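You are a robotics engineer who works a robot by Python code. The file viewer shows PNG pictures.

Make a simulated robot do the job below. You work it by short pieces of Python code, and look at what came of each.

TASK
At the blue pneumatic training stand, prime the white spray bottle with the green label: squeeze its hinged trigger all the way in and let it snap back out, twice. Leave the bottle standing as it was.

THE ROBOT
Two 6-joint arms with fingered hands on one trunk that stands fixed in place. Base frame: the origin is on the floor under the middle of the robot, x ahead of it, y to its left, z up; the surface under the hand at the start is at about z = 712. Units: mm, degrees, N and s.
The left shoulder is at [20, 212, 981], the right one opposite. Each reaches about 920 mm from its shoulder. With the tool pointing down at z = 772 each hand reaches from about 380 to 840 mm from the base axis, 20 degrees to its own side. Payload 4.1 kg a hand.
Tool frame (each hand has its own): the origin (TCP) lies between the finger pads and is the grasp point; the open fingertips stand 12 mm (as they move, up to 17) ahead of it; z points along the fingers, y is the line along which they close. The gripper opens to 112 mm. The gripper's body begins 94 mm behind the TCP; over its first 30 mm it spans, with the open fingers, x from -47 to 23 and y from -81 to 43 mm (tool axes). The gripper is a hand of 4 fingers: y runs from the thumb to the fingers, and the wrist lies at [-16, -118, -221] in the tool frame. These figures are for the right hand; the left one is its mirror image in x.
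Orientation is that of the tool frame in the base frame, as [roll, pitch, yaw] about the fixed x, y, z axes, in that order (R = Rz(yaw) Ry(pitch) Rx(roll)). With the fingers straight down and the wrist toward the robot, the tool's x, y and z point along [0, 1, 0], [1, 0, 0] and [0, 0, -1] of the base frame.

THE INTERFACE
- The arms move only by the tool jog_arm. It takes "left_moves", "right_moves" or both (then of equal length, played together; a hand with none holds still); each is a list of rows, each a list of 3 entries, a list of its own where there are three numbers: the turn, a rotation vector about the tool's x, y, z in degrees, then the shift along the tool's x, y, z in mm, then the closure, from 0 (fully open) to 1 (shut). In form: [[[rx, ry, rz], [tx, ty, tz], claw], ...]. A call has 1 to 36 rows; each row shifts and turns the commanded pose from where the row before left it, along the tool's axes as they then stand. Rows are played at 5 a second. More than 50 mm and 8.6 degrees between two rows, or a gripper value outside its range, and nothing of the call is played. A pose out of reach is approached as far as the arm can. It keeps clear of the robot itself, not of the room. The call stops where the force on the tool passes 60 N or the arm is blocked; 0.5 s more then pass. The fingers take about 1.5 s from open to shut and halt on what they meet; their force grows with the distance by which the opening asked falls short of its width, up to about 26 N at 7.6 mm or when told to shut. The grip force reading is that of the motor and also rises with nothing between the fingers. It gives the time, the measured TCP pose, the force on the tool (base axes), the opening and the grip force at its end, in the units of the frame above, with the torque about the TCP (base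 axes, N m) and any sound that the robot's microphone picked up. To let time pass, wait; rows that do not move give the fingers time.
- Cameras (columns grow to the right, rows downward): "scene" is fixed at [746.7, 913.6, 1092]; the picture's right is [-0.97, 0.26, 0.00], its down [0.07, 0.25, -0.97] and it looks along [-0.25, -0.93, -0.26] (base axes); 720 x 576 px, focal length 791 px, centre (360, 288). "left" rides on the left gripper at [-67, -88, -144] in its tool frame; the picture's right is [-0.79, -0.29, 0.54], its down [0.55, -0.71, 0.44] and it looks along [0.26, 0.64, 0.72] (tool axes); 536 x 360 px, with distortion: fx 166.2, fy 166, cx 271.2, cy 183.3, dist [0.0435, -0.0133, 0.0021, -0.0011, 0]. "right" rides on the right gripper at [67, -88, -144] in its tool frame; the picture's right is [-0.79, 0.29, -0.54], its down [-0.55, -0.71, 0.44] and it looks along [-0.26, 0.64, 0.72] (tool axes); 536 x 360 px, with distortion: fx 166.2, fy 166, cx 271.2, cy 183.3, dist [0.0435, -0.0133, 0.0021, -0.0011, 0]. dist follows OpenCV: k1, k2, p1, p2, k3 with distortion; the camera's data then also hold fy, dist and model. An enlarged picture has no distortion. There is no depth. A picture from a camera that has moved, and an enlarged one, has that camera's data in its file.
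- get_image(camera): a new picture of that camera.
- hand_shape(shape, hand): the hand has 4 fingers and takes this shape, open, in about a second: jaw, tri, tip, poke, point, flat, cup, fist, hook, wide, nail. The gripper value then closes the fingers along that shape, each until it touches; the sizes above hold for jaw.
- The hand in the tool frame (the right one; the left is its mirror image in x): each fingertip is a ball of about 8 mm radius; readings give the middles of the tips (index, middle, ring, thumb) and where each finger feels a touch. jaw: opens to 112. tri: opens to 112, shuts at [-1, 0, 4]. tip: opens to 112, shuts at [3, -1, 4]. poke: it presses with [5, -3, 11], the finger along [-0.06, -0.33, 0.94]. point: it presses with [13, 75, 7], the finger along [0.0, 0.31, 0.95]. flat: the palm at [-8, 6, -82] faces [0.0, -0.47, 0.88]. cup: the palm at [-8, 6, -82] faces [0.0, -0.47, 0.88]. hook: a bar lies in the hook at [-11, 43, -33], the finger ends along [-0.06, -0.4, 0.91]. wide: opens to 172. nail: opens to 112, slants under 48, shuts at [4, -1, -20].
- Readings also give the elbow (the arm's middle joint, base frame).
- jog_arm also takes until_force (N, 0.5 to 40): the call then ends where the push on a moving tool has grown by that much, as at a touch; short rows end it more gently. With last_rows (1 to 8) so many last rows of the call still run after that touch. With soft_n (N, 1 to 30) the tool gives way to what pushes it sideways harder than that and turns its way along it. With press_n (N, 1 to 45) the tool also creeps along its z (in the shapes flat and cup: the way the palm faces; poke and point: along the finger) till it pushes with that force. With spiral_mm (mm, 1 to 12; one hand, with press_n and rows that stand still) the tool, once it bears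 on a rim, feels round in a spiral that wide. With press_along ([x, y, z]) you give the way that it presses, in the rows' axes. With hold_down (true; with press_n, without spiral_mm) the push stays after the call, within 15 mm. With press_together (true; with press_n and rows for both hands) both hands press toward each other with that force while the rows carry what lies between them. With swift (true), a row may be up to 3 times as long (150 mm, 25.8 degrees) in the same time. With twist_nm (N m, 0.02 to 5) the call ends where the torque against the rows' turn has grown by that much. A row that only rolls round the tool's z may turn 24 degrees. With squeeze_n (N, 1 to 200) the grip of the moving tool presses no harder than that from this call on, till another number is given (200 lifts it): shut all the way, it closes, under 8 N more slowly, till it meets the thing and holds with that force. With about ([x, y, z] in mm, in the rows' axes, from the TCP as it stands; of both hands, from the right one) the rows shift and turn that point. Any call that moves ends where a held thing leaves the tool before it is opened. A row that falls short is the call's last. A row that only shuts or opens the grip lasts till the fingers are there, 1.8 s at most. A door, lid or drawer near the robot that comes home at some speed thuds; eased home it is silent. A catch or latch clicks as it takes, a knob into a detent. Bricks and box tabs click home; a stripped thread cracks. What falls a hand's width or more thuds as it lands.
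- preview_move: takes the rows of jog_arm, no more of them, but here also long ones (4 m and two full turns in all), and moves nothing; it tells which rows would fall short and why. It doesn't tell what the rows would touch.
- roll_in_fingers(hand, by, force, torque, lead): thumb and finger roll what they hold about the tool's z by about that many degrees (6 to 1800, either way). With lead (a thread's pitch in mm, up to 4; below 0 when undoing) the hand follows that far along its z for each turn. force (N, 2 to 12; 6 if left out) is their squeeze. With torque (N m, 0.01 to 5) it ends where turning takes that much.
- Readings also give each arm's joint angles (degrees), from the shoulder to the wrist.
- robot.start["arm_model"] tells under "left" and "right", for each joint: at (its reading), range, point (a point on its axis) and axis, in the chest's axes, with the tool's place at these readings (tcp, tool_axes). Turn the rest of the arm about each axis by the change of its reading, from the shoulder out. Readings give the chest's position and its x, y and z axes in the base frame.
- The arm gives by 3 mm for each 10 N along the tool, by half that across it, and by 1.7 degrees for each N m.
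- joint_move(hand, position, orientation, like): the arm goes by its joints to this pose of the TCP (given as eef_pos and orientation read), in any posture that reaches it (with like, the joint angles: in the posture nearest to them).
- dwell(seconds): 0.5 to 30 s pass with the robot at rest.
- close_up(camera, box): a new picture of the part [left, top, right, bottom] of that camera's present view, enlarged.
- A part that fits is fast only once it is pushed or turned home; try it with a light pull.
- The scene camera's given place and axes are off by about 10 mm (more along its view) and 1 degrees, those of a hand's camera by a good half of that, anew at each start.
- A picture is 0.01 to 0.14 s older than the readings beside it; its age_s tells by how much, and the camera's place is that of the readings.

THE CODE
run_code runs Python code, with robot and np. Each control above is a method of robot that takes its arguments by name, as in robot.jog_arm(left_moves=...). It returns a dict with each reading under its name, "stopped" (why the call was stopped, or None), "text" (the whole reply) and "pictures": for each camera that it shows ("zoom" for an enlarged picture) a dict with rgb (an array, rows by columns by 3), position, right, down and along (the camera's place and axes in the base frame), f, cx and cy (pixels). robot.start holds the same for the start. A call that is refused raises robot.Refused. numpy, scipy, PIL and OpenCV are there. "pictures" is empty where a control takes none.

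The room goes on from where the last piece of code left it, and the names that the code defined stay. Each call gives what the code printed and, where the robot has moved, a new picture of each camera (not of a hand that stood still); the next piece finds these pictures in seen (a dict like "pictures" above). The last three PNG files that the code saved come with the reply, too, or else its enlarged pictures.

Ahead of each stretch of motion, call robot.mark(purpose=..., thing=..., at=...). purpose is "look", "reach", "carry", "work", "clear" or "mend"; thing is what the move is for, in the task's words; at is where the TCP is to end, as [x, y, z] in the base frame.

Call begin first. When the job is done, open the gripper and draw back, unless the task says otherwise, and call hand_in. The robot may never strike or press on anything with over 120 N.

Request:
begin()

```text
The code runs in /workdir/runs/start0.
clock: 0.0
left_eef_pos: [421.3, 499.6, 1017.8]
left_orientation: [-180.0, 0.0, 117.9]
left_wrist_force: [-0.8, 0.6, 0.6]
left_ft_torque: [-0.06, 0.04, 0.04]
left_grip_width: 111.6
left_grip_force: 0.0
left_shape: jaw
left_fingertips: [[-12.9, 64.2, 3.9], [10.3, 63.9, 3.8], [34.0, 64.4, 0.5], [-0.3, -64.2, 2.0]]
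left_joint angles: [19.1, -0.9, 0.0, 116.5, -48.7, 26.6, 39.9]
left_elbow: [47.5, 346.9, 1327.5]
right_eef_pos: [564.0, -0.1, 919.5]
right_orientation: [179.9, 0.0, 118.1]
right_wrist_force: [0.4, -0.1, 0.5]
right_ft_torque: [0.04, 0.0, -0.01]
right_grip_width: 111.6
right_grip_force: 0.2
right_shape: jaw
right_fingertips: [[11.5, 63.0, 4.2], [-10.0, 64.3, 4.1], [-34.0, 64.4, 0.1], [0.1, -64.2, 1.7]]
right_joint angles: [-25.4, 35.9, 0.0, 109.5, -69.3, 14.6, 56.6]
right_elbow: [244.3, -209.9, 1280.7]
chest position: [-0.6, 0.1, 981.2]
chest axes: [[1.0, 0.0, 0.0], [0.0, 1.0, 0.0], [0.0, 0.0, 1.0]]
at 0 s; pictures: scene, right, left
```

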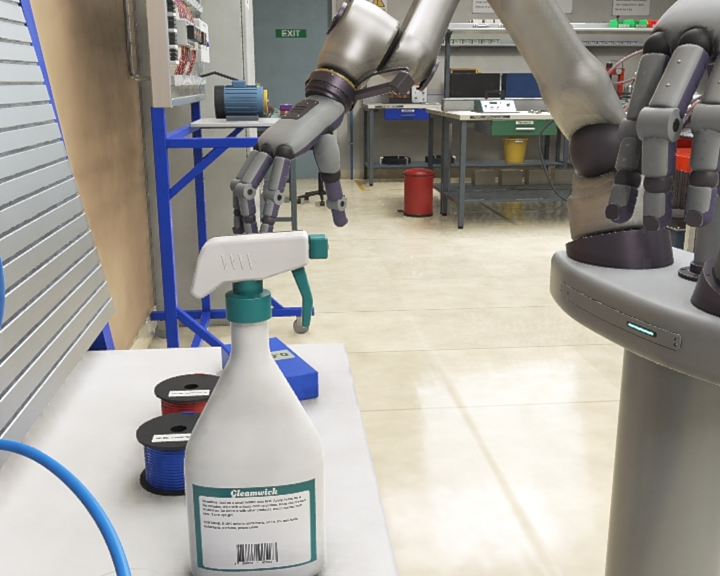

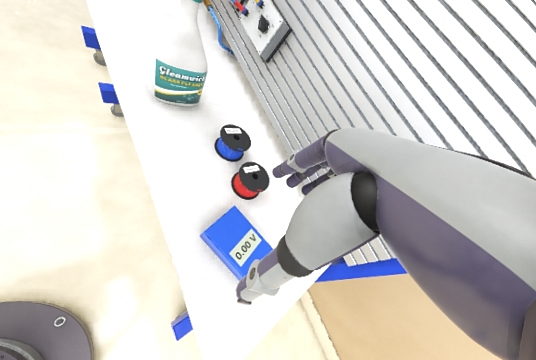

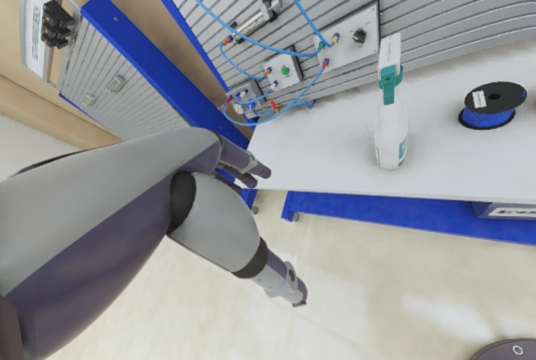

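```python
import numpy as np, cv2
from PIL import Image
print(robot.start.keys())
for k,p in robot.start['pictures'].items():
    print(k,{a:(b if a!='rgb' else b.shape) for a,b in p.items()})
print(robot.start['arm_model'])
z1=robot.close_up(camera='scene',box=[170,210,350,354])
z2=robot.close_up(camera='left',box=[330,20,450,180])
z3=robot.close_up(camera='right',box=[120,0,250,120])
for i,z in enumerate([z1,z2,z3]):
    p=z['pictures']['zoom']; print({a:(b if a!='rgb' else b.shape) for a,b in p.items()})
    Image.fromarray(p['rgb']).save(f'z{i}.png')
```

```text
dict_keys(['stopped', 'text', 'clock', 'left_eef_pos', 'left_orientation', 'left_wrist_force', 'left_ft_torque', 'left_grip_width', 'left_grip_force', 'left_shape', 'left_fingertips', 'left_joint angles', 'left_elbow', 'right_eef_pos', 'right_orientation', 'right_wrist_force', 'right_ft_torque', 'right_grip_width', 'right_grip_force', 'right_shape', 'right_fingertips', 'right_joint angles', 'right_elbow', 'chest position', 'chest axes', 'pictures', 'arm_model'])
scene {'position': array([ 746.7,  913.6, 1092. ]), 'right': array([-0.9655,  0.2604,  0.    ]), 'down': array([ 0.0677,  0.2512, -0.9656]), 'along': array([-0.2514, -0.9323, -0.2601]), 'f': 791.3, 'cx': 360.0, 'cy': 288.0, 'age_s': 0.024, 'rgb': (576, 720, 3)}
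right {'position': array([ 455. ,   18.8, 1063.8]), 'right': array([ 0.6249, -0.565 ,  0.5388]), 'down': array([-0.367 , -0.8217, -0.4361]), 'along': array([ 0.6892,  0.0748, -0.7208]), 'f': 166.2, 'cx': 271.2, 'cy': 183.3, 'fy': 166.0, 'dist': array([ 0.0435, -0.0133,  0.0021, -0.0011,  0.    ]), 'model': 'radial', 'age_s': 0.029, 'rgb': (360, 536, 3)}
left {'position': array([ 374.1,  399.3, 1160.5]), 'right': array([ 0.1201, -0.8341, -0.5384]), 'down': array([-0.8874,  0.153 , -0.4349]), 'along': array([ 0.4451,  0.53  , -0.7218]), 'f': 166.2, 'cx': 271.2, 'cy': 183.3, 'fy': 166.0, 'dist': array([ 0.0435, -0.0133,  0.0021, -0.0011,  0.    ]), 'model': 'radial', 'age_s': 0.049, 'rgb': (360, 536, 3)}
{'left': {'at': [19.1, -0.88, 0.0, 116.52, -48.66, 26.58, 39.86], 'range': [[-129.0, 129.0], [-84.0, 118.0], [0.0, 0.0], [2.0, 147.0], [-164.0, 164.0], [-115.0, 115.0], [-172.0, 172.0]], 'point': [[20.0, 156.6, -151.4], [20.0, 211.9, 0.0], [18.4, 249.7, 105.1], [48.9, 349.1, 346.7], [140.3, 376.8, 330.1], [308.7, 458.8, 257.3], [345.9, 478.6, 201.4]], 'axis': [[0.0, 0.3429, 0.9394], [-0.3272, 0.8877, -0.324], [0.0, 0.0, 0.0], [-0.3272, 0.8877, -0.324], [-0.852, -0.1287, 0.5075], [0.0909, 0.9183, 0.3854], [-0.5313, -0.2827, 0.7987]], 'slides': [False, False, False, False, False, False, False], 'tcp': [420.8, 499.7, 36.0], 'tool_axes': [[-0.4702, 0.8826, -0.0004], [0.8826, 0.4701, 0.0], [0.0001, -0.0003, -1.0]]}, 'right': {'at': [-25.44, 35.9, 0.0, 109.54, -69.29, 14.55, 56.64], 'range': [[-129.0, 129.0], [-84.0, 118.0], [0.0, 0.0], [2.0, 147.0], [-164.0, 164.0], [-115.0, 115.0], [-172.0, 172.0]], 'point': [[20.0, -156.6, -151.4], [20.0, -211.9, 0.0], [79.1, -216.5, 94.6], [243.7, -208.1, 299.7], [316.7, -157.1, 261.5], [467.6, -70.2, 161.1], [504.7, -50.4, 105.2]], 'axis': [[0.0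, 0.3429, -0.9394], [-0.4295, 0.8483, 0.3097], [0.0, 0.0, 0.0], [-0.4295, 0.8483, 0.3097], [0.5122, 0.5113, -0.6901], [-0.8476, 0.1711, -0.5023], [0.5307, 0.2833, -0.7989]], 'slides': [False, False, False, False, False, False, False], 'tcp': [564.0, 0.0, -60.3], 'tool_axes': [[-0.4707, 0.8823, 0.0002], [0.8823, 0.4707, -0.0004], [-0.0004, 0.0, -1.0]]}}
{'position': array([ 746.7,  913.6, 1092. ]), 'right': array([-0.9655,  0.2604,  0.    ]), 'down': array([ 0.0677,  0.2512, -0.9656]), 'along': array([-0.2514, -0.9323, -0.2601]), 'f': 3165.1, 'cx': 760.0, 'cy': 312.0, 'age_s': 0.024, 'rgb': (576, 720, 3)}
{'position': array([ 374.1,  399.3, 1160.5]), 'right': array([ 0.1201, -0.8341, -0.5384]), 'down': array([-0.8874,  0.153 , -0.4349]), 'along': array([ 0.4451,  0.53  , -0.7218]), 'f': 379.3, 'cx': 3.2, 'cy': 364.8, 'age_s': 0.049, 'rgb': (357, 536, 3)}
{'position': array([ 455. ,   18.8, 1063.8]), 'right': array([ 0.6249, -0.565 ,  0.5388]), 'down': array([-0.367 , -0.8217, -0.4361]), 'along': array([ 0.6892,  0.0748, -0.7208]), 'f': 507.6, 'cx': 523.1, 'cy': 546.3, 'age_s': 0.029, 'rgb': (357, 536, 3)}
at 0 s; pictures: z0.png, z1.png, z2.png
```

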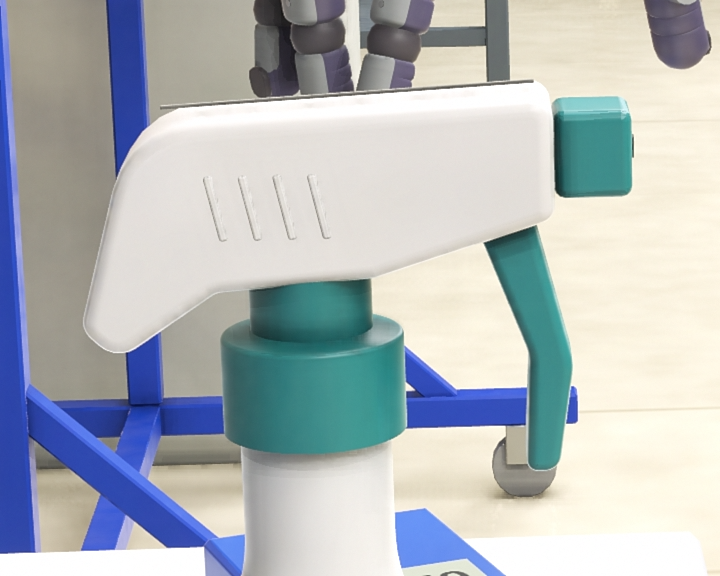

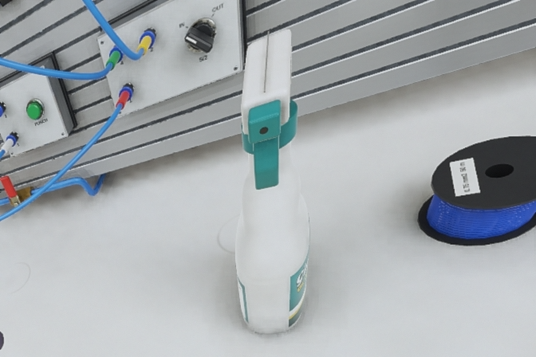

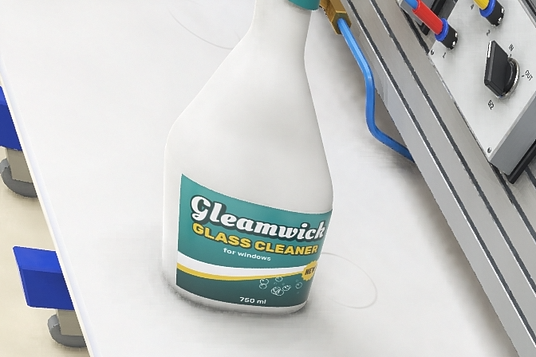

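```python
def ray(p,u,v):
    if 'dist' in p and p.get('dist') is not None and np.any(p['dist']):
        K=np.array([[p['f'],0,p['cx']],[0,p.get('fy',p['f']),p['cy']],[0,0,1]])
        x,y=cv2.undistortPoints(np.array([[[u,v]]],float),K,np.array(p['dist']))[0,0]
    else:
        x,y=(u-p['cx'])/p['f'],(v-p['cy'])/p['f']
    d=x*np.array(p['right'])+y*np.array(p['down'])+np.array(p['along'])
    return np.array(p['position'],float),d/np.linalg.norm(d)
def tri(*rs):
    A=np.zeros((3,3));b=np.zeros(3)
    for o,d in rs:
        M=np.eye(3)-np.outer(d,d);A+=M;b+=M@o
    x=np.linalg.solve(A,b)
    return x.round(1),[round(float(np.linalg.norm(np.cross(x-o,d))),1) for o,d in rs]
def proj(p,X):
    X=np.array(X,float)-p['position']
    c=np.array([X@p['right'],X@p['down'],X@p['along']])
    if 'dist' in p and p.get('dist') is not None and np.any(p['dist']):
        K=np.array([[p['f'],0,p['cx']],[0,p.get('fy',p['f']),p['cy']],[0,0,1]])
        return cv2.projectPoints(c[None],np.zeros(3),np.zeros(3),K,np.array(p['dist']))[0][0,0]
    return np.array([p['cx']+p['f']*c[0]/c[2],p['cy']+p['f']*c[1]/c[2]])
def onz(r,z):
    o,d=r; return (o+d*(z-o[2])/d[2]).round(1)
S,L,Rr=[z['pictures']['zoom'] for z in (z1,z2,z3)]
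print('nozzle',tri(ray(S,633,145),ray(L,264,130)))
print('trig tip',tri(ray(S,545,468),ray(L,267,187)))
print('top front',tri(ray(S,533,81),ray(L,265,92)))
print('top rear',tri(ray(S,161,106),ray(L,268,31)))
a=robot.close_up(camera='left',box=[360,25,425,115])['pictures']['zoom']
b=robot.close_up(camera='scene',box=[120,330,420,576])['pictures']['zoom']
c=robot.close_up(camera='right',box=[140,0,240,60])['pictures']['zoom']
for i,p in enumerate([a,b,c]):
    print({k:(v if k!='rgb' else v.shape) for k,v in p.items()})
    Image.fromarray(p['rgb']).resize((p['rgb'].shape[1]*2,p['rgb'].shape[0]*2),Image.LANCZOS).save(f'z{i}.png')
```

```text
nozzle (array([622.6, 367.2, 971.7]), [0.9, 0.9])
trig tip (array([639.3, 364.9, 911.2]), [0.9, 0.9])
top front (array([640. , 363.6, 983.6]), [0.9, 0.9])
top rear (array([705.3, 351.9, 980.4]), [0.6, 0.6])
{'position': array([ 374.1,  399.3, 1160.5]), 'right': array([ 0.1201, -0.8341, -0.5384]), 'down': array([-0.8874,  0.153 , -0.4349]), 'along': array([ 0.4451,  0.53  , -0.7218]), 'f': 676.5, 'cx': -213.9, 'cy': 629.7, 'age_s': 0.049, 'rgb': (357, 536, 3)}
{'position': array([ 746.7,  913.6, 1092. ]), 'right': array([-0.9655,  0.2604,  0.    ]), 'down': array([ 0.0677,  0.2512, -0.9656]), 'along': array([-0.2514, -0.9323, -0.2601]), 'f': 1852.7, 'cx': 570.7, 'cy': -98.3, 'age_s': 0.024, 'rgb': (576, 720, 3)}
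{'position': array([ 455. ,   18.8, 1063.8]), 'right': array([ 0.6249, -0.565 ,  0.5388]), 'down': array([-0.367 , -0.8217, -0.4361]), 'along': array([ 0.6892,  0.0748, -0.7208]), 'f': 918.7, 'cx': 702.4, 'cy': 1004.9, 'age_s': 0.029, 'rgb': (357, 536, 3)}
at 0 s; pictures: z0.png, z1.png, z2.png
```

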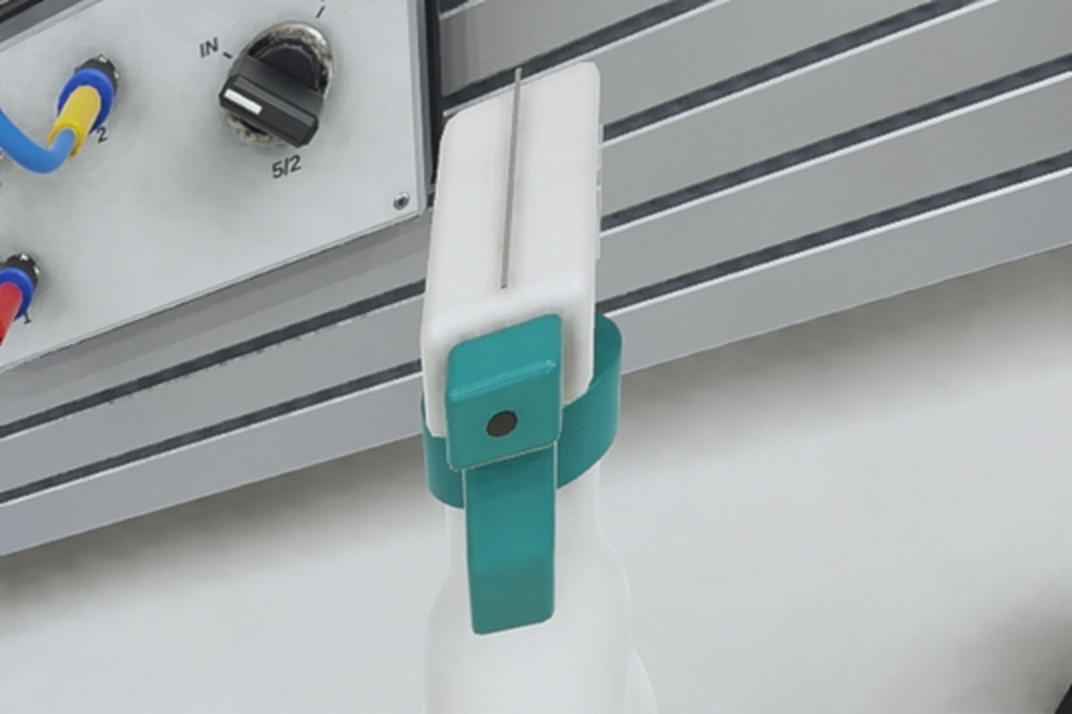

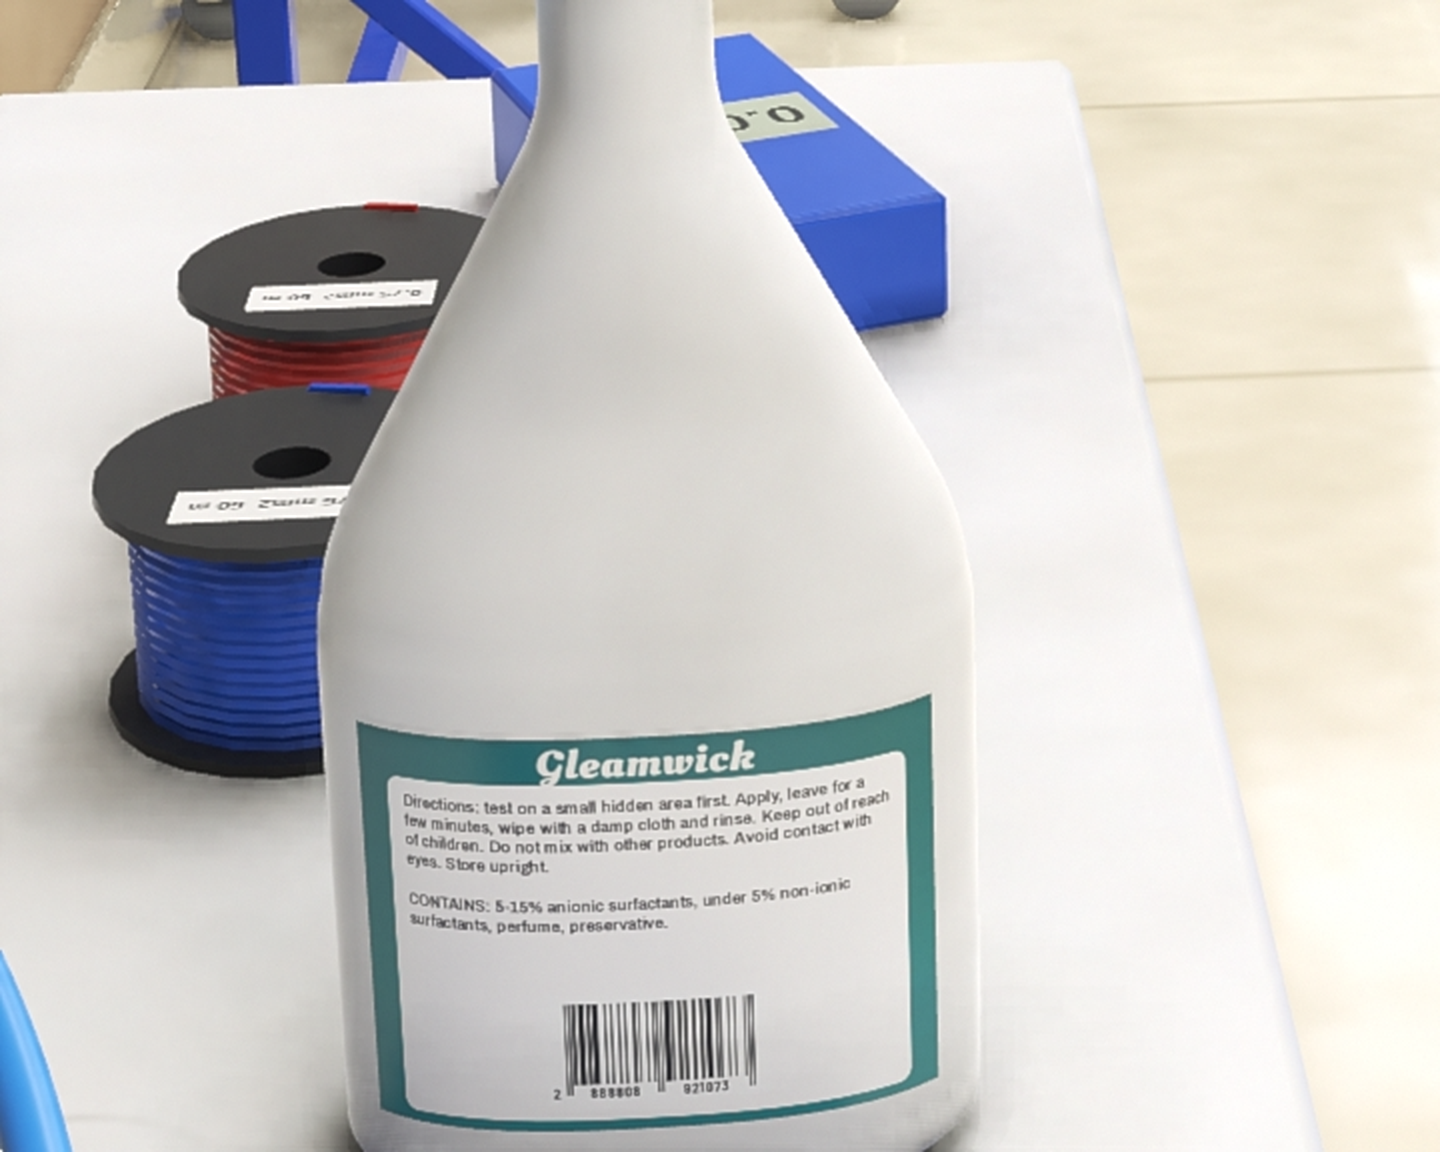

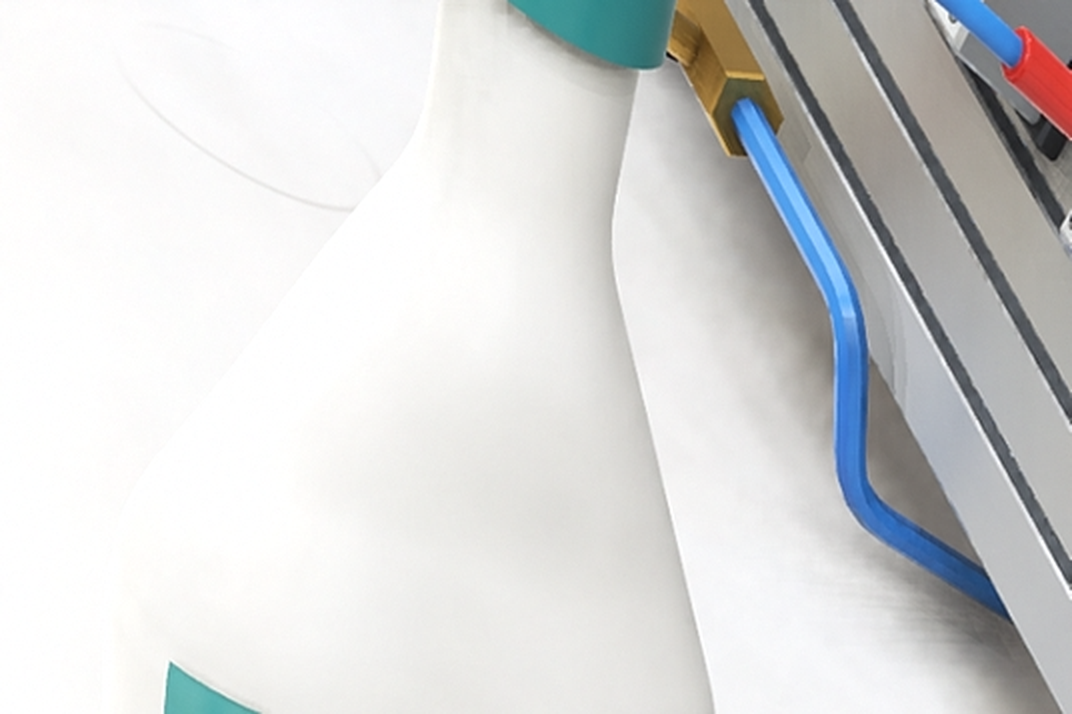

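```python
print('seam front',tri(ray(S,533,81),ray(a,504/2,288/2)))
print('seam rear',tri(ray(S,161,106),ray(a,518/2,70/2)))
print('nozzle',tri(ray(S,633,145),ray(a,501/2,424/2)))
print('trig tip front',tri(ray(S,556,466),ray(a,513/2,627/2)))
P0=np.array([622.6,367.2,0]); 
u=np.array([705.3-622.6,351.9-367.2,0]);u/=np.linalg.norm(u); n=np.array([-u[1],u[0],0]); print(u,n,np.degrees(np.arctan2(u[1],u[0])))
def onplane(r,off=0,P0=P0,n=n):
    o,d=r; t=((P0+off*n-o)@n)/(d@n); X=o+t*d; return X
pts={'nozzle':(633,145,0),'trig top front':(537,228,0),'trig top back':(485,242,5),'knee front':(572,365,0),'knee back':(528,358,5),'tip front':(562,462,0),'tip back':(529,462,5),'tip bot':(543,471,5),
'collar top L':(220,342,0),'collar top R':(404,330,0),'collar bot L':(224,435,0),'collar bot R':(407,425,0),'neck L':(243,470,0),'neck R':(394,460,0),'neck L2':(244,560,0),'neck R2':(398,550,0),
'tail bot':(118,352,10),'tail back':(84,325,8),'tail in':(215,293,10),'shroud top back':(130,150,0),'stem L':(250,300,0),'stem R':(371,295,0)}
for k,(x,y,o) in pts.items():
    X=onplane(ray(S,x,y),o); print(k,X.round(1),'s=',round((X-P0)@u,1))
for k,(x,y) in {'neckL':(538,90),'neckR':(716,80),'coneL':(500,200),'coneR':(775,190),'bodyL':(320,600),'bodyR':(973,590),'botL':(350,1110),'botR':(980,1080)}.items():
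    X=onplane(ray(b,x/2,y/2),0); print(k,X.round(1),'s=',round((X-P0)@u,1))
sc=robot.start['pictures']['scene'];lf=robot.start['pictures']['left'];rt=robot.start['pictures']['right']
print('knob',tri(ray(lf,359,36),ray(rt,263,24)))
print('blue spool hole',tri(ray(lf,494,97),ray(rt,236,141),ray(b,292/2,462/2)))
print('module corner',tri(ray(lf,378,53),ray(rt,289,28)))
for nm,cam,box in [('z0','right',[200,0,330,90]),('z1','left',[290,0,420,100]),('z2','scene',[210,60,390,250])]:
    p=robot.close_up(camera=cam,box=box)['pictures']['zoom']; globals()['Z'+nm]=p
    Image.fromarray(p['rgb']).resize((p['rgb'].shape[1]*2,p['rgb'].shape[0]*2),Image.LANCZOS).save(nm+'.png')
```

```text
seam front (array([640. , 363.9, 983.6]), [1.0, 1.0])
seam rear (array([705.2, 351.8, 980.3]), [0.7, 0.7])
nozzle (array([622.5, 367.4, 971.6]), [1.0, 1.0])
trig tip front (array([637.5, 365.2, 911.8]), [0.5, 0.5])
[ 0.98331353 -0.18191895  0.        ] [0.18191895 0.98331353 0.        ] -10.48155308768623
nozzle [623.1 367.1 972.4] s= 0.5
trig top front [640.4 363.9 957.4] s= 18.1
trig top back [650.5 367.1 956.2] s= 27.5
knee front [634.5 365.  931.4] s= 12.1
knee back [643.4 368.4 934.3] s= 20.2
tip front [636.6 364.6 912.7] s= 14.3
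tip back [643.6 368.4 914.5] s= 20.4
tip bot [641.1 368.9 912.7] s= 17.9
collar top L [697.2 353.4 937.2] s= 75.9
collar top R [664.5 359.4 938.7] s= 42.6
collar bot L [697.3 353.4 919.5] s= 76.0
collar bot R [664.5 359.5 920.6] s= 42.6
neck L [694.2 354.  912.7] s= 72.8
neck R [667.  359.  913.9] s= 45.2
neck L2 [694.7 353.9 895.2] s= 73.3
neck R2 [666.8 359.  896.4] s= 45.0
tail bot [715.9 360.1 938.5] s= 93.0
tail back [721.4 357.1 943.1] s= 99.0
tail in [698.6 363.3 949. ] s= 75.4
shroud top back [711.3 350.8 973.1] s= 90.2
stem L [691.6 354.4 945. ] s= 70.2
stem R [670.2 358.4 945.4] s= 48.4
neckL [694.6 353.9 895.8] s= 73.2
neckR [667.  359.  896.7] s= 45.2
coneL [701.2 352.7 877.5] s= 80.0
coneR [658.4 360.6 877.9] s= 36.4
bodyL [732.9 346.8 808.8] s= 112.2
bodyR [628.  366.2 806.2] s= 5.5
botL [733.3 346.7 713.4] s= 112.5
botR [627.9 366.2 713.4] s= 5.4
knob (array([875.4, 385.8, 919.5]), [3.2, 3.2])
blue spool hole (array([729.7, 186.8, 758.9]), [3.0, 1.7, 3.6])
module corner (array([860.7, 338.2, 920.1]), [49.3, 49.3])
at 0 s; pictures: z0.png, z1.png, z2.png
```

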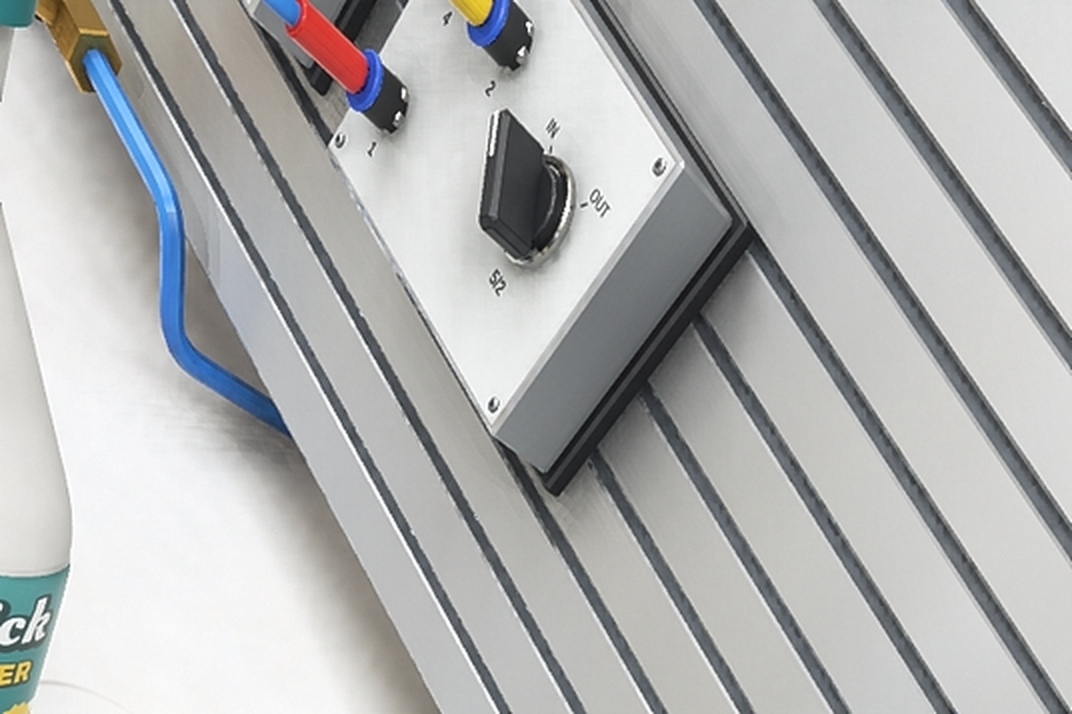

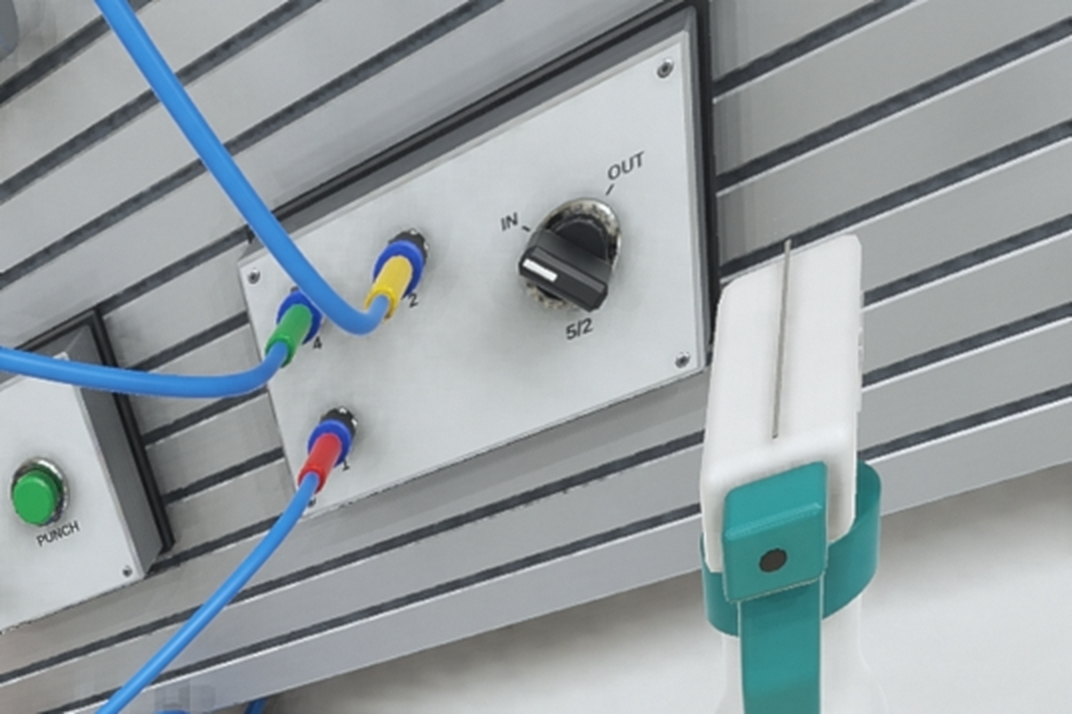

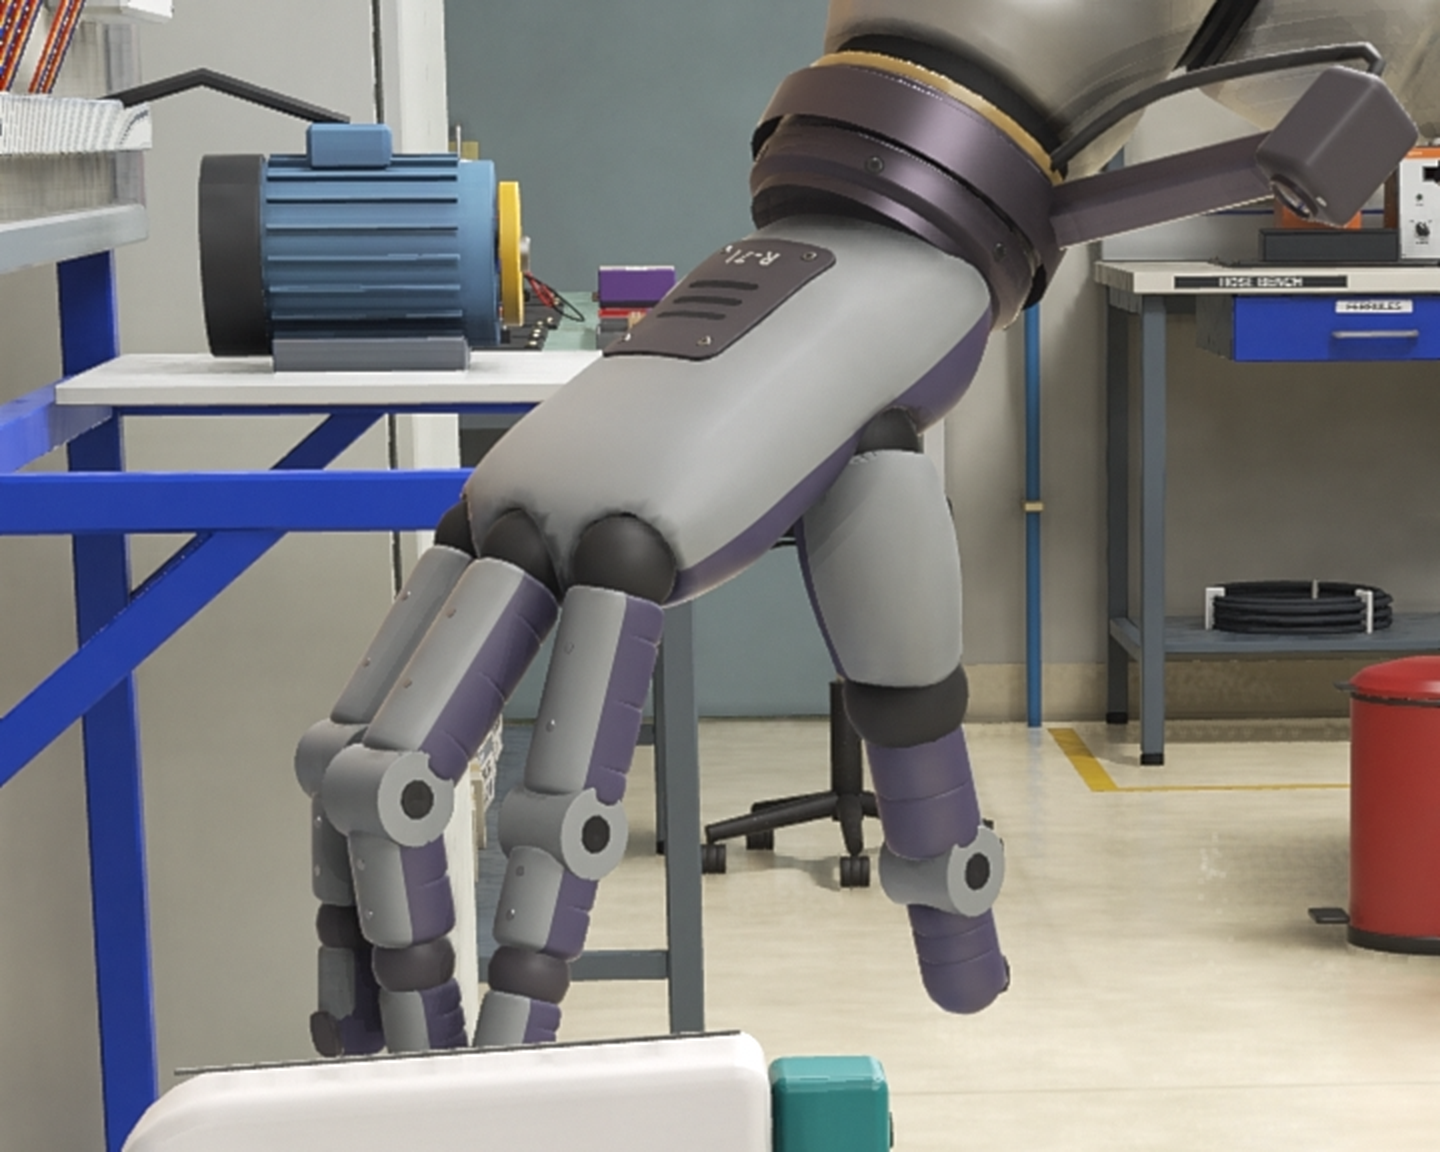

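```python
from scipy.spatial.transform import Rotation as Rot
def RM(o): return Rot.from_euler('xyz',o,degrees=True).as_matrix()
def rows_through(p0,R0,poses):
    rows=[];p,R=np.array(p0,float),R0
    for (q,Q,c) in poses:
        rv=Rot.from_matrix(R.T@Q).as_rotvec(degrees=True)
        t=R.T@(np.array(q)-p)
        rows.append([[float(x) for x in rv],[float(x) for x in t],float(c)]); p,R=np.array(q,float),Q
    return rows
def slerp(R0,R1,t):
    return R0@Rot.from_rotvec(Rot.from_matrix(R0.T@R1).as_rotvec()*t).as_matrix()
st=robot.start
p0=np.array(st['right_eef_pos']);R0=RM(st['right_orientation'])
Rg=np.column_stack([[0,0,1],u,n])
G=P0+44*u+np.array([0,0,917.5])
pre=G-55*n
N=20
def ease(t): return t*t*(3-2*t)
ctrl=G-170*n
poses=[]
for i in range(1,N+1):
    t=ease(i/N)
    q=(1-t)**2*p0+2*t*(1-t)*ctrl+t*t*pre
    poses.append((q,slerp(R0,Rg,ease(min(1,i/(N-1)))),0.12*t))
rows=rows_through(p0,R0,poses)
print(max(np.linalg.norm(r[0]) for r in rows),max(np.linalg.norm(r[1]) for r in rows),pre,G)
pv=robot.preview_move(right_moves=rows+[[[0,0,0],[0,0,30],.12],[[0,0,0],[0,0,25],.12],[[0,0,0],[0,12,0],.12]])
print(pv['text'])
# scene camera against the right thumb
th=p0+R0@np.array(st['right_fingertips'][3]); print(th,proj(Zz2,th)*2)
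```

```text
7.590435220949874 24.821853335153513 [655.86025314 305.11332219 917.5       ] [665.86579528 359.19556629 917.5       ]
right hand would fall short: row 6, 7, 8, 9, 10, 11, 12, 13, 14, 15, 16, 17, 18, 19, 21, 22 (row 6: the arm can't take that pose from this posture; short by 18.0 mm and 5.0 degrees; another posture of the arm reaches the last pose)
right fingertips at the last pose, as now bent (base frame): [[740.0, 350.0, 930.0], [741.0, 349.0, 907.0], [740.0, 345.0, 884.0], [615.0, 371.0, 918.0]]
[507.32305759 -30.24930651 917.68795251] [1012.43046376  968.6635607 ]
at 0 s; pictures: scene
```

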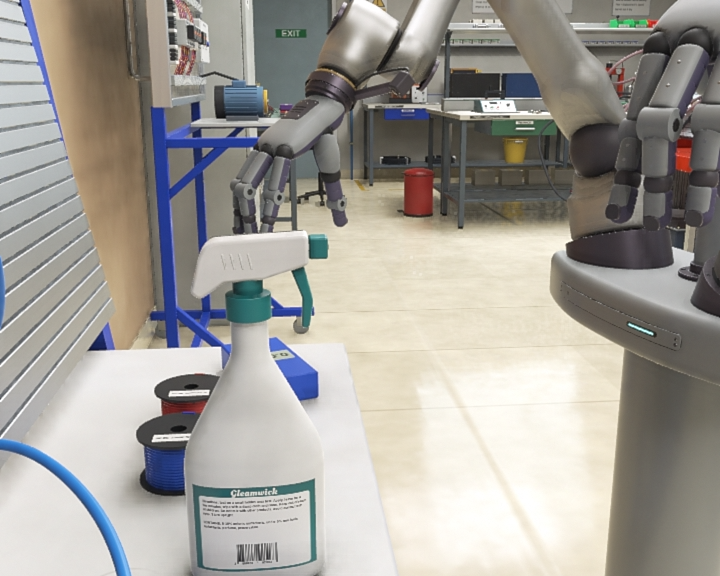

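```python
from scipy.optimize import least_squares
chest=np.array(st['chest position'])
def FK(q,side='right',full=False):
    m=st['arm_model'][side]
    T=np.eye(4);pts=[]
    for i in range(7):
        ax=np.array(m['axis'][i]);pt=np.array(m['point'][i])
        pts.append(T[:3,:3]@pt+T[:3,3]+chest)
        if np.linalg.norm(ax)<.5: continue
        R=Rot.from_rotvec(ax/np.linalg.norm(ax)*np.radians(q[i]-m['at'][i])).as_matrix()
        A=np.eye(4);A[:3,:3]=R;A[:3,3]=pt-R@pt
        T=T@A
    p=T[:3,:3]@np.array(m['tcp'])+T[:3,3]+chest
    R=T[:3,:3]@np.array(m['tool_axes']).T
    R=Rot.from_matrix(R).as_matrix()
    return (p,R,pts) if full else (p,R)
idx=[0,1,3,4,5,6]
def IK(p,R,q0,side='right'):
    m=st['arm_model'][side];lo=np.array(m['range'])[idx,0];hi=np.array(m['range'])[idx,1]
    def f(x):
        q=np.zeros(7);q[idx]=x;pp,RR=FK(q,side)
        return np.r_[pp-p,300*Rot.from_matrix(RR.T@R).as_rotvec()]
    r=least_squares(f,np.clip(np.array(q0)[idx],lo+.1,hi-.1),bounds=(lo,hi))
    q=np.zeros(7);q[idx]=r.x;return q,np.linalg.norm(r.fun)
q0=np.array(st['right_joint angles'])
rng=np.random.default_rng(0);sol=[]
for k in range(40):
    qq=q0+rng.normal(0,60,7)
    q,e=IK(pre,Rg,qq)
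    if e<1 and not any(np.abs(q-s).max()<2 for s in sol): sol.append(q);print(q.round(1),FK(q,full=True)[2][3].round(0))
q=q0
for (p,R,c) in poses:
    q,e=IK(p,R,q);print(q.round(1),round(e,1))
```

```text
[-36.2  78.8   0.   71.4  -6.1 -46.9  78. ] [ 320.  -18. 1091.]
[-23.8  79.4   0.   63.5 154.8  41.8 -89.8] [ 360.  -82. 1064.]
[-25.1  36.2   0.  109.5 -70.8  13.7  58.5] 0.0
[-25.   36.8   0.  108.9 -70.6  12.3  59.9] 0.0
[-24.7  37.8   0.  108.  -71.4  10.   63.2] 0.0
[-23.7  39.    0.  107.2 -77.3   6.6  72. ] 0.0
[ -19.7   40.7    0.   105.7 -108.8    1.3  104.3] 0.0
[ -17.2   43.7    0.    98.9 -137.2   -4.   135.6] 8.4
[-27.8  45.9   0.   96.8 -26.6  -1.3  39. ] 0.0
[-27.5  48.2   0.   96.7 -30.4  -7.7  48.2] 0.0
[-27.6  51.    0.   95.6 -29.2 -13.6  52.9] 0.0
[-28.1  54.1   0.   94.1 -26.9 -19.5  56.8] 0.0
[-28.7  57.5   0.   92.3 -24.1 -25.4  60.3] 0.0
[-29.6  60.9   0.   90.1 -21.2 -30.8  63.8] 0.0
[-30.6  64.4   0.   87.6 -18.3 -35.7  67. ] 0.0
[-31.8  67.8   0.   84.7 -15.4 -39.8  70.1] 0.0
[-33.   71.    0.   81.6 -12.7 -43.   72.8] 0.0
[-34.   73.8   0.   78.4 -10.3 -45.3  75.1] 0.0
[-35.   76.1   0.   75.6  -8.3 -46.7  76.8] 0.0
[-35.7  77.7   0.   73.3  -6.9 -47.3  77.8] 0.0
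[-36.1  78.6   0.   71.9  -6.2 -47.2  78.1] 0.0
[-36.2  78.8   0.   71.4  -6.1 -46.9  78. ] 0.0
at 0 s; pictures: none, as the robot has not moved
```

```python
q1,e=IK(pre,Rg,[-36.2,78.8,0,71.4,-6.1,-46.9,78])
pf0,Rf0=FK(q0)
N=20;poses=[]
for i in range(1,N+1):
    t=ease(i/N); p,R=FK(q0+(q1-q0)*t)
    p=p+(1-t)*(p0-pf0); R=Rot.from_rotvec((1-t)*Rot.from_matrix(R0@Rf0.T).as_rotvec()).as_matrix()@R
    poses.append((p,R,0.12*t)); print(p.round(0),R[:,2].round(2))
rows=rows_through(p0,R0,poses)
print(max(np.linalg.norm(r[0]) for r in rows),max(np.linalg.norm(r[1]) for r in rows))
pv=robot.preview_move(right_moves=rows+[[[0,0,0],[0,0,30],.12],[[0,0,0],[0,0,25],.12],[[0,0,0],[0,12,0],.12]])
print(pv['text'])
```

```text
[564.   4. 919.] [-0.    0.01 -1.  ]
[566.  14. 917.] [-0.01  0.05 -1.  ]
[568.  30. 914.] [-0.03  0.1  -0.99]
[571.  51. 911.] [-0.04  0.17 -0.98]
[574.  77. 908.] [-0.06  0.25 -0.96]
[579. 104. 907.] [-0.08  0.35 -0.93]
[584. 134. 906.] [-0.09  0.45 -0.89]
[590. 163. 906.] [-0.1   0.55 -0.83]
[597. 192. 908.] [-0.1   0.64 -0.76]
[605. 218. 910.] [-0.09  0.73 -0.67]
[613. 241. 913.] [-0.07  0.81 -0.58]
[621. 260. 915.] [-0.04  0.87 -0.49]
[629. 276. 917.] [-0.01  0.92 -0.39]
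[636. 287. 919.] [ 0.03  0.95 -0.3 ]
[642. 295. 920.] [ 0.07  0.97 -0.21]
[647. 300. 920.] [ 0.1   0.98 -0.14]
[651. 303. 919.] [ 0.13  0.99 -0.08]
[654. 304. 918.] [ 0.16  0.99 -0.04]
[655. 305. 918.] [ 0.18  0.98 -0.01]
[656. 305. 917.] [0.18 0.98 0.  ]
7.305513812033303 30.14377425717361
every row is in reach
right fingertips at the last pose, as now bent (base frame): [[741.0, 350.0, 930.0], [742.0, 349.0, 907.0], [741.0, 346.0, 884.0], [615.0, 371.0, 918.0]]
at 0 s; pictures: scene
```

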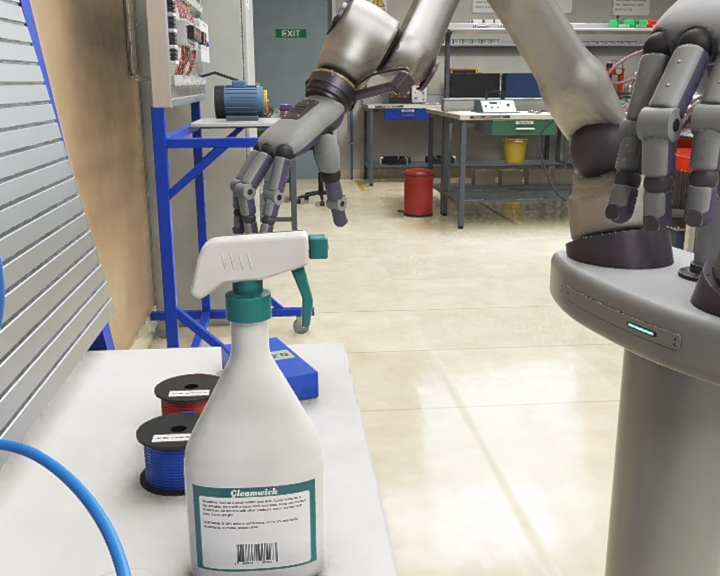

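```python
def show(r,side='right'):
    print(r['text'])
robot.mark(purpose='reach',thing='white spray bottle with the green label',at=[float(x) for x in pre])
r=robot.hand_shape(shape='tri',hand='right'); print(r['right_fingertips'],r['right_grip_width'])
r=robot.jog_arm(right_moves=rows); show(r)
cmd_p,cmd_R=poses[-1][0].copy(),poses[-1][1].copy()
def snaps(boxes):
    out=[]
    for i,(cam,box) in enumerate(boxes):
        p=robot.close_up(camera=cam,box=box)['pictures']['zoom'];out.append(p)
        Image.fromarray(p['rgb']).resize((p['rgb'].shape[1]*2,p['rgb'].shape[0]*2),Image.LANCZOS).save(f'z{i}.png')
    return out
A=snaps([('scene',[160,210,360,370]),('left',[350,20,500,130]),('right',[170,60,380,230])])
```

```text
[[11.5, 63.0, 4.2], [-10.0, 64.3, 4.1], [-27.2, -18.8, -38.0], [0.1, -64.2, 1.7]] 111.7
clock: 5.4
left_eef_pos: [421.2, 499.7, 1017.8]
left_orientation: [-180.0, 0.0, 117.9]
left_wrist_force: [-0.3, 0.4, -0.9]
left_ft_torque: [-0.01, -0.01, 0.0]
left_grip_width: 111.6
left_grip_force: 0.0
left_shape: jaw
left_fingertips: [[-12.9, 64.2, 3.9], [10.3, 63.9, 3.8], [34.0, 64.4, 0.5], [-0.3, -64.2, 2.0]]
left_joint angles: [19.1, -0.9, 0.0, 116.5, -48.7, 26.6, 39.9]
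left_elbow: [47.5, 346.9, 1327.5]
right_eef_pos: [656.0, 304.4, 917.6]
right_orientation: [147.9, -89.8, 111.7]
right_wrist_force: [-0.5, -0.3, 0.7]
right_ft_torque: [0.01, 0.01, 0.0]
right_grip_width: 98.0
right_grip_force: 0.0
right_shape: tri
right_fingertips: [[11.3, 56.5, 4.1], [-11.3, 58.3, 4.6], [-26.6, -21.0, -44.8], [0.6, -57.8, 2.6]]
right_joint angles: [-36.2, 78.5, 0.0, 71.7, -6.2, -46.8, 77.9]
right_elbow: [318.2, -21.0, 1093.7]
right joints allow a turn about the tool's z of: [20.0, -60.0]
chest position: [-0.6, 0.1, 981.2]
chest axes: [[1.0, 0.0, 0.0], [0.0, 1.0, -0.0001], [0.0, 0.0001, 1.0]]
at 5 s; pictures: scene, right, z0.png, z1.png, z2.png
```

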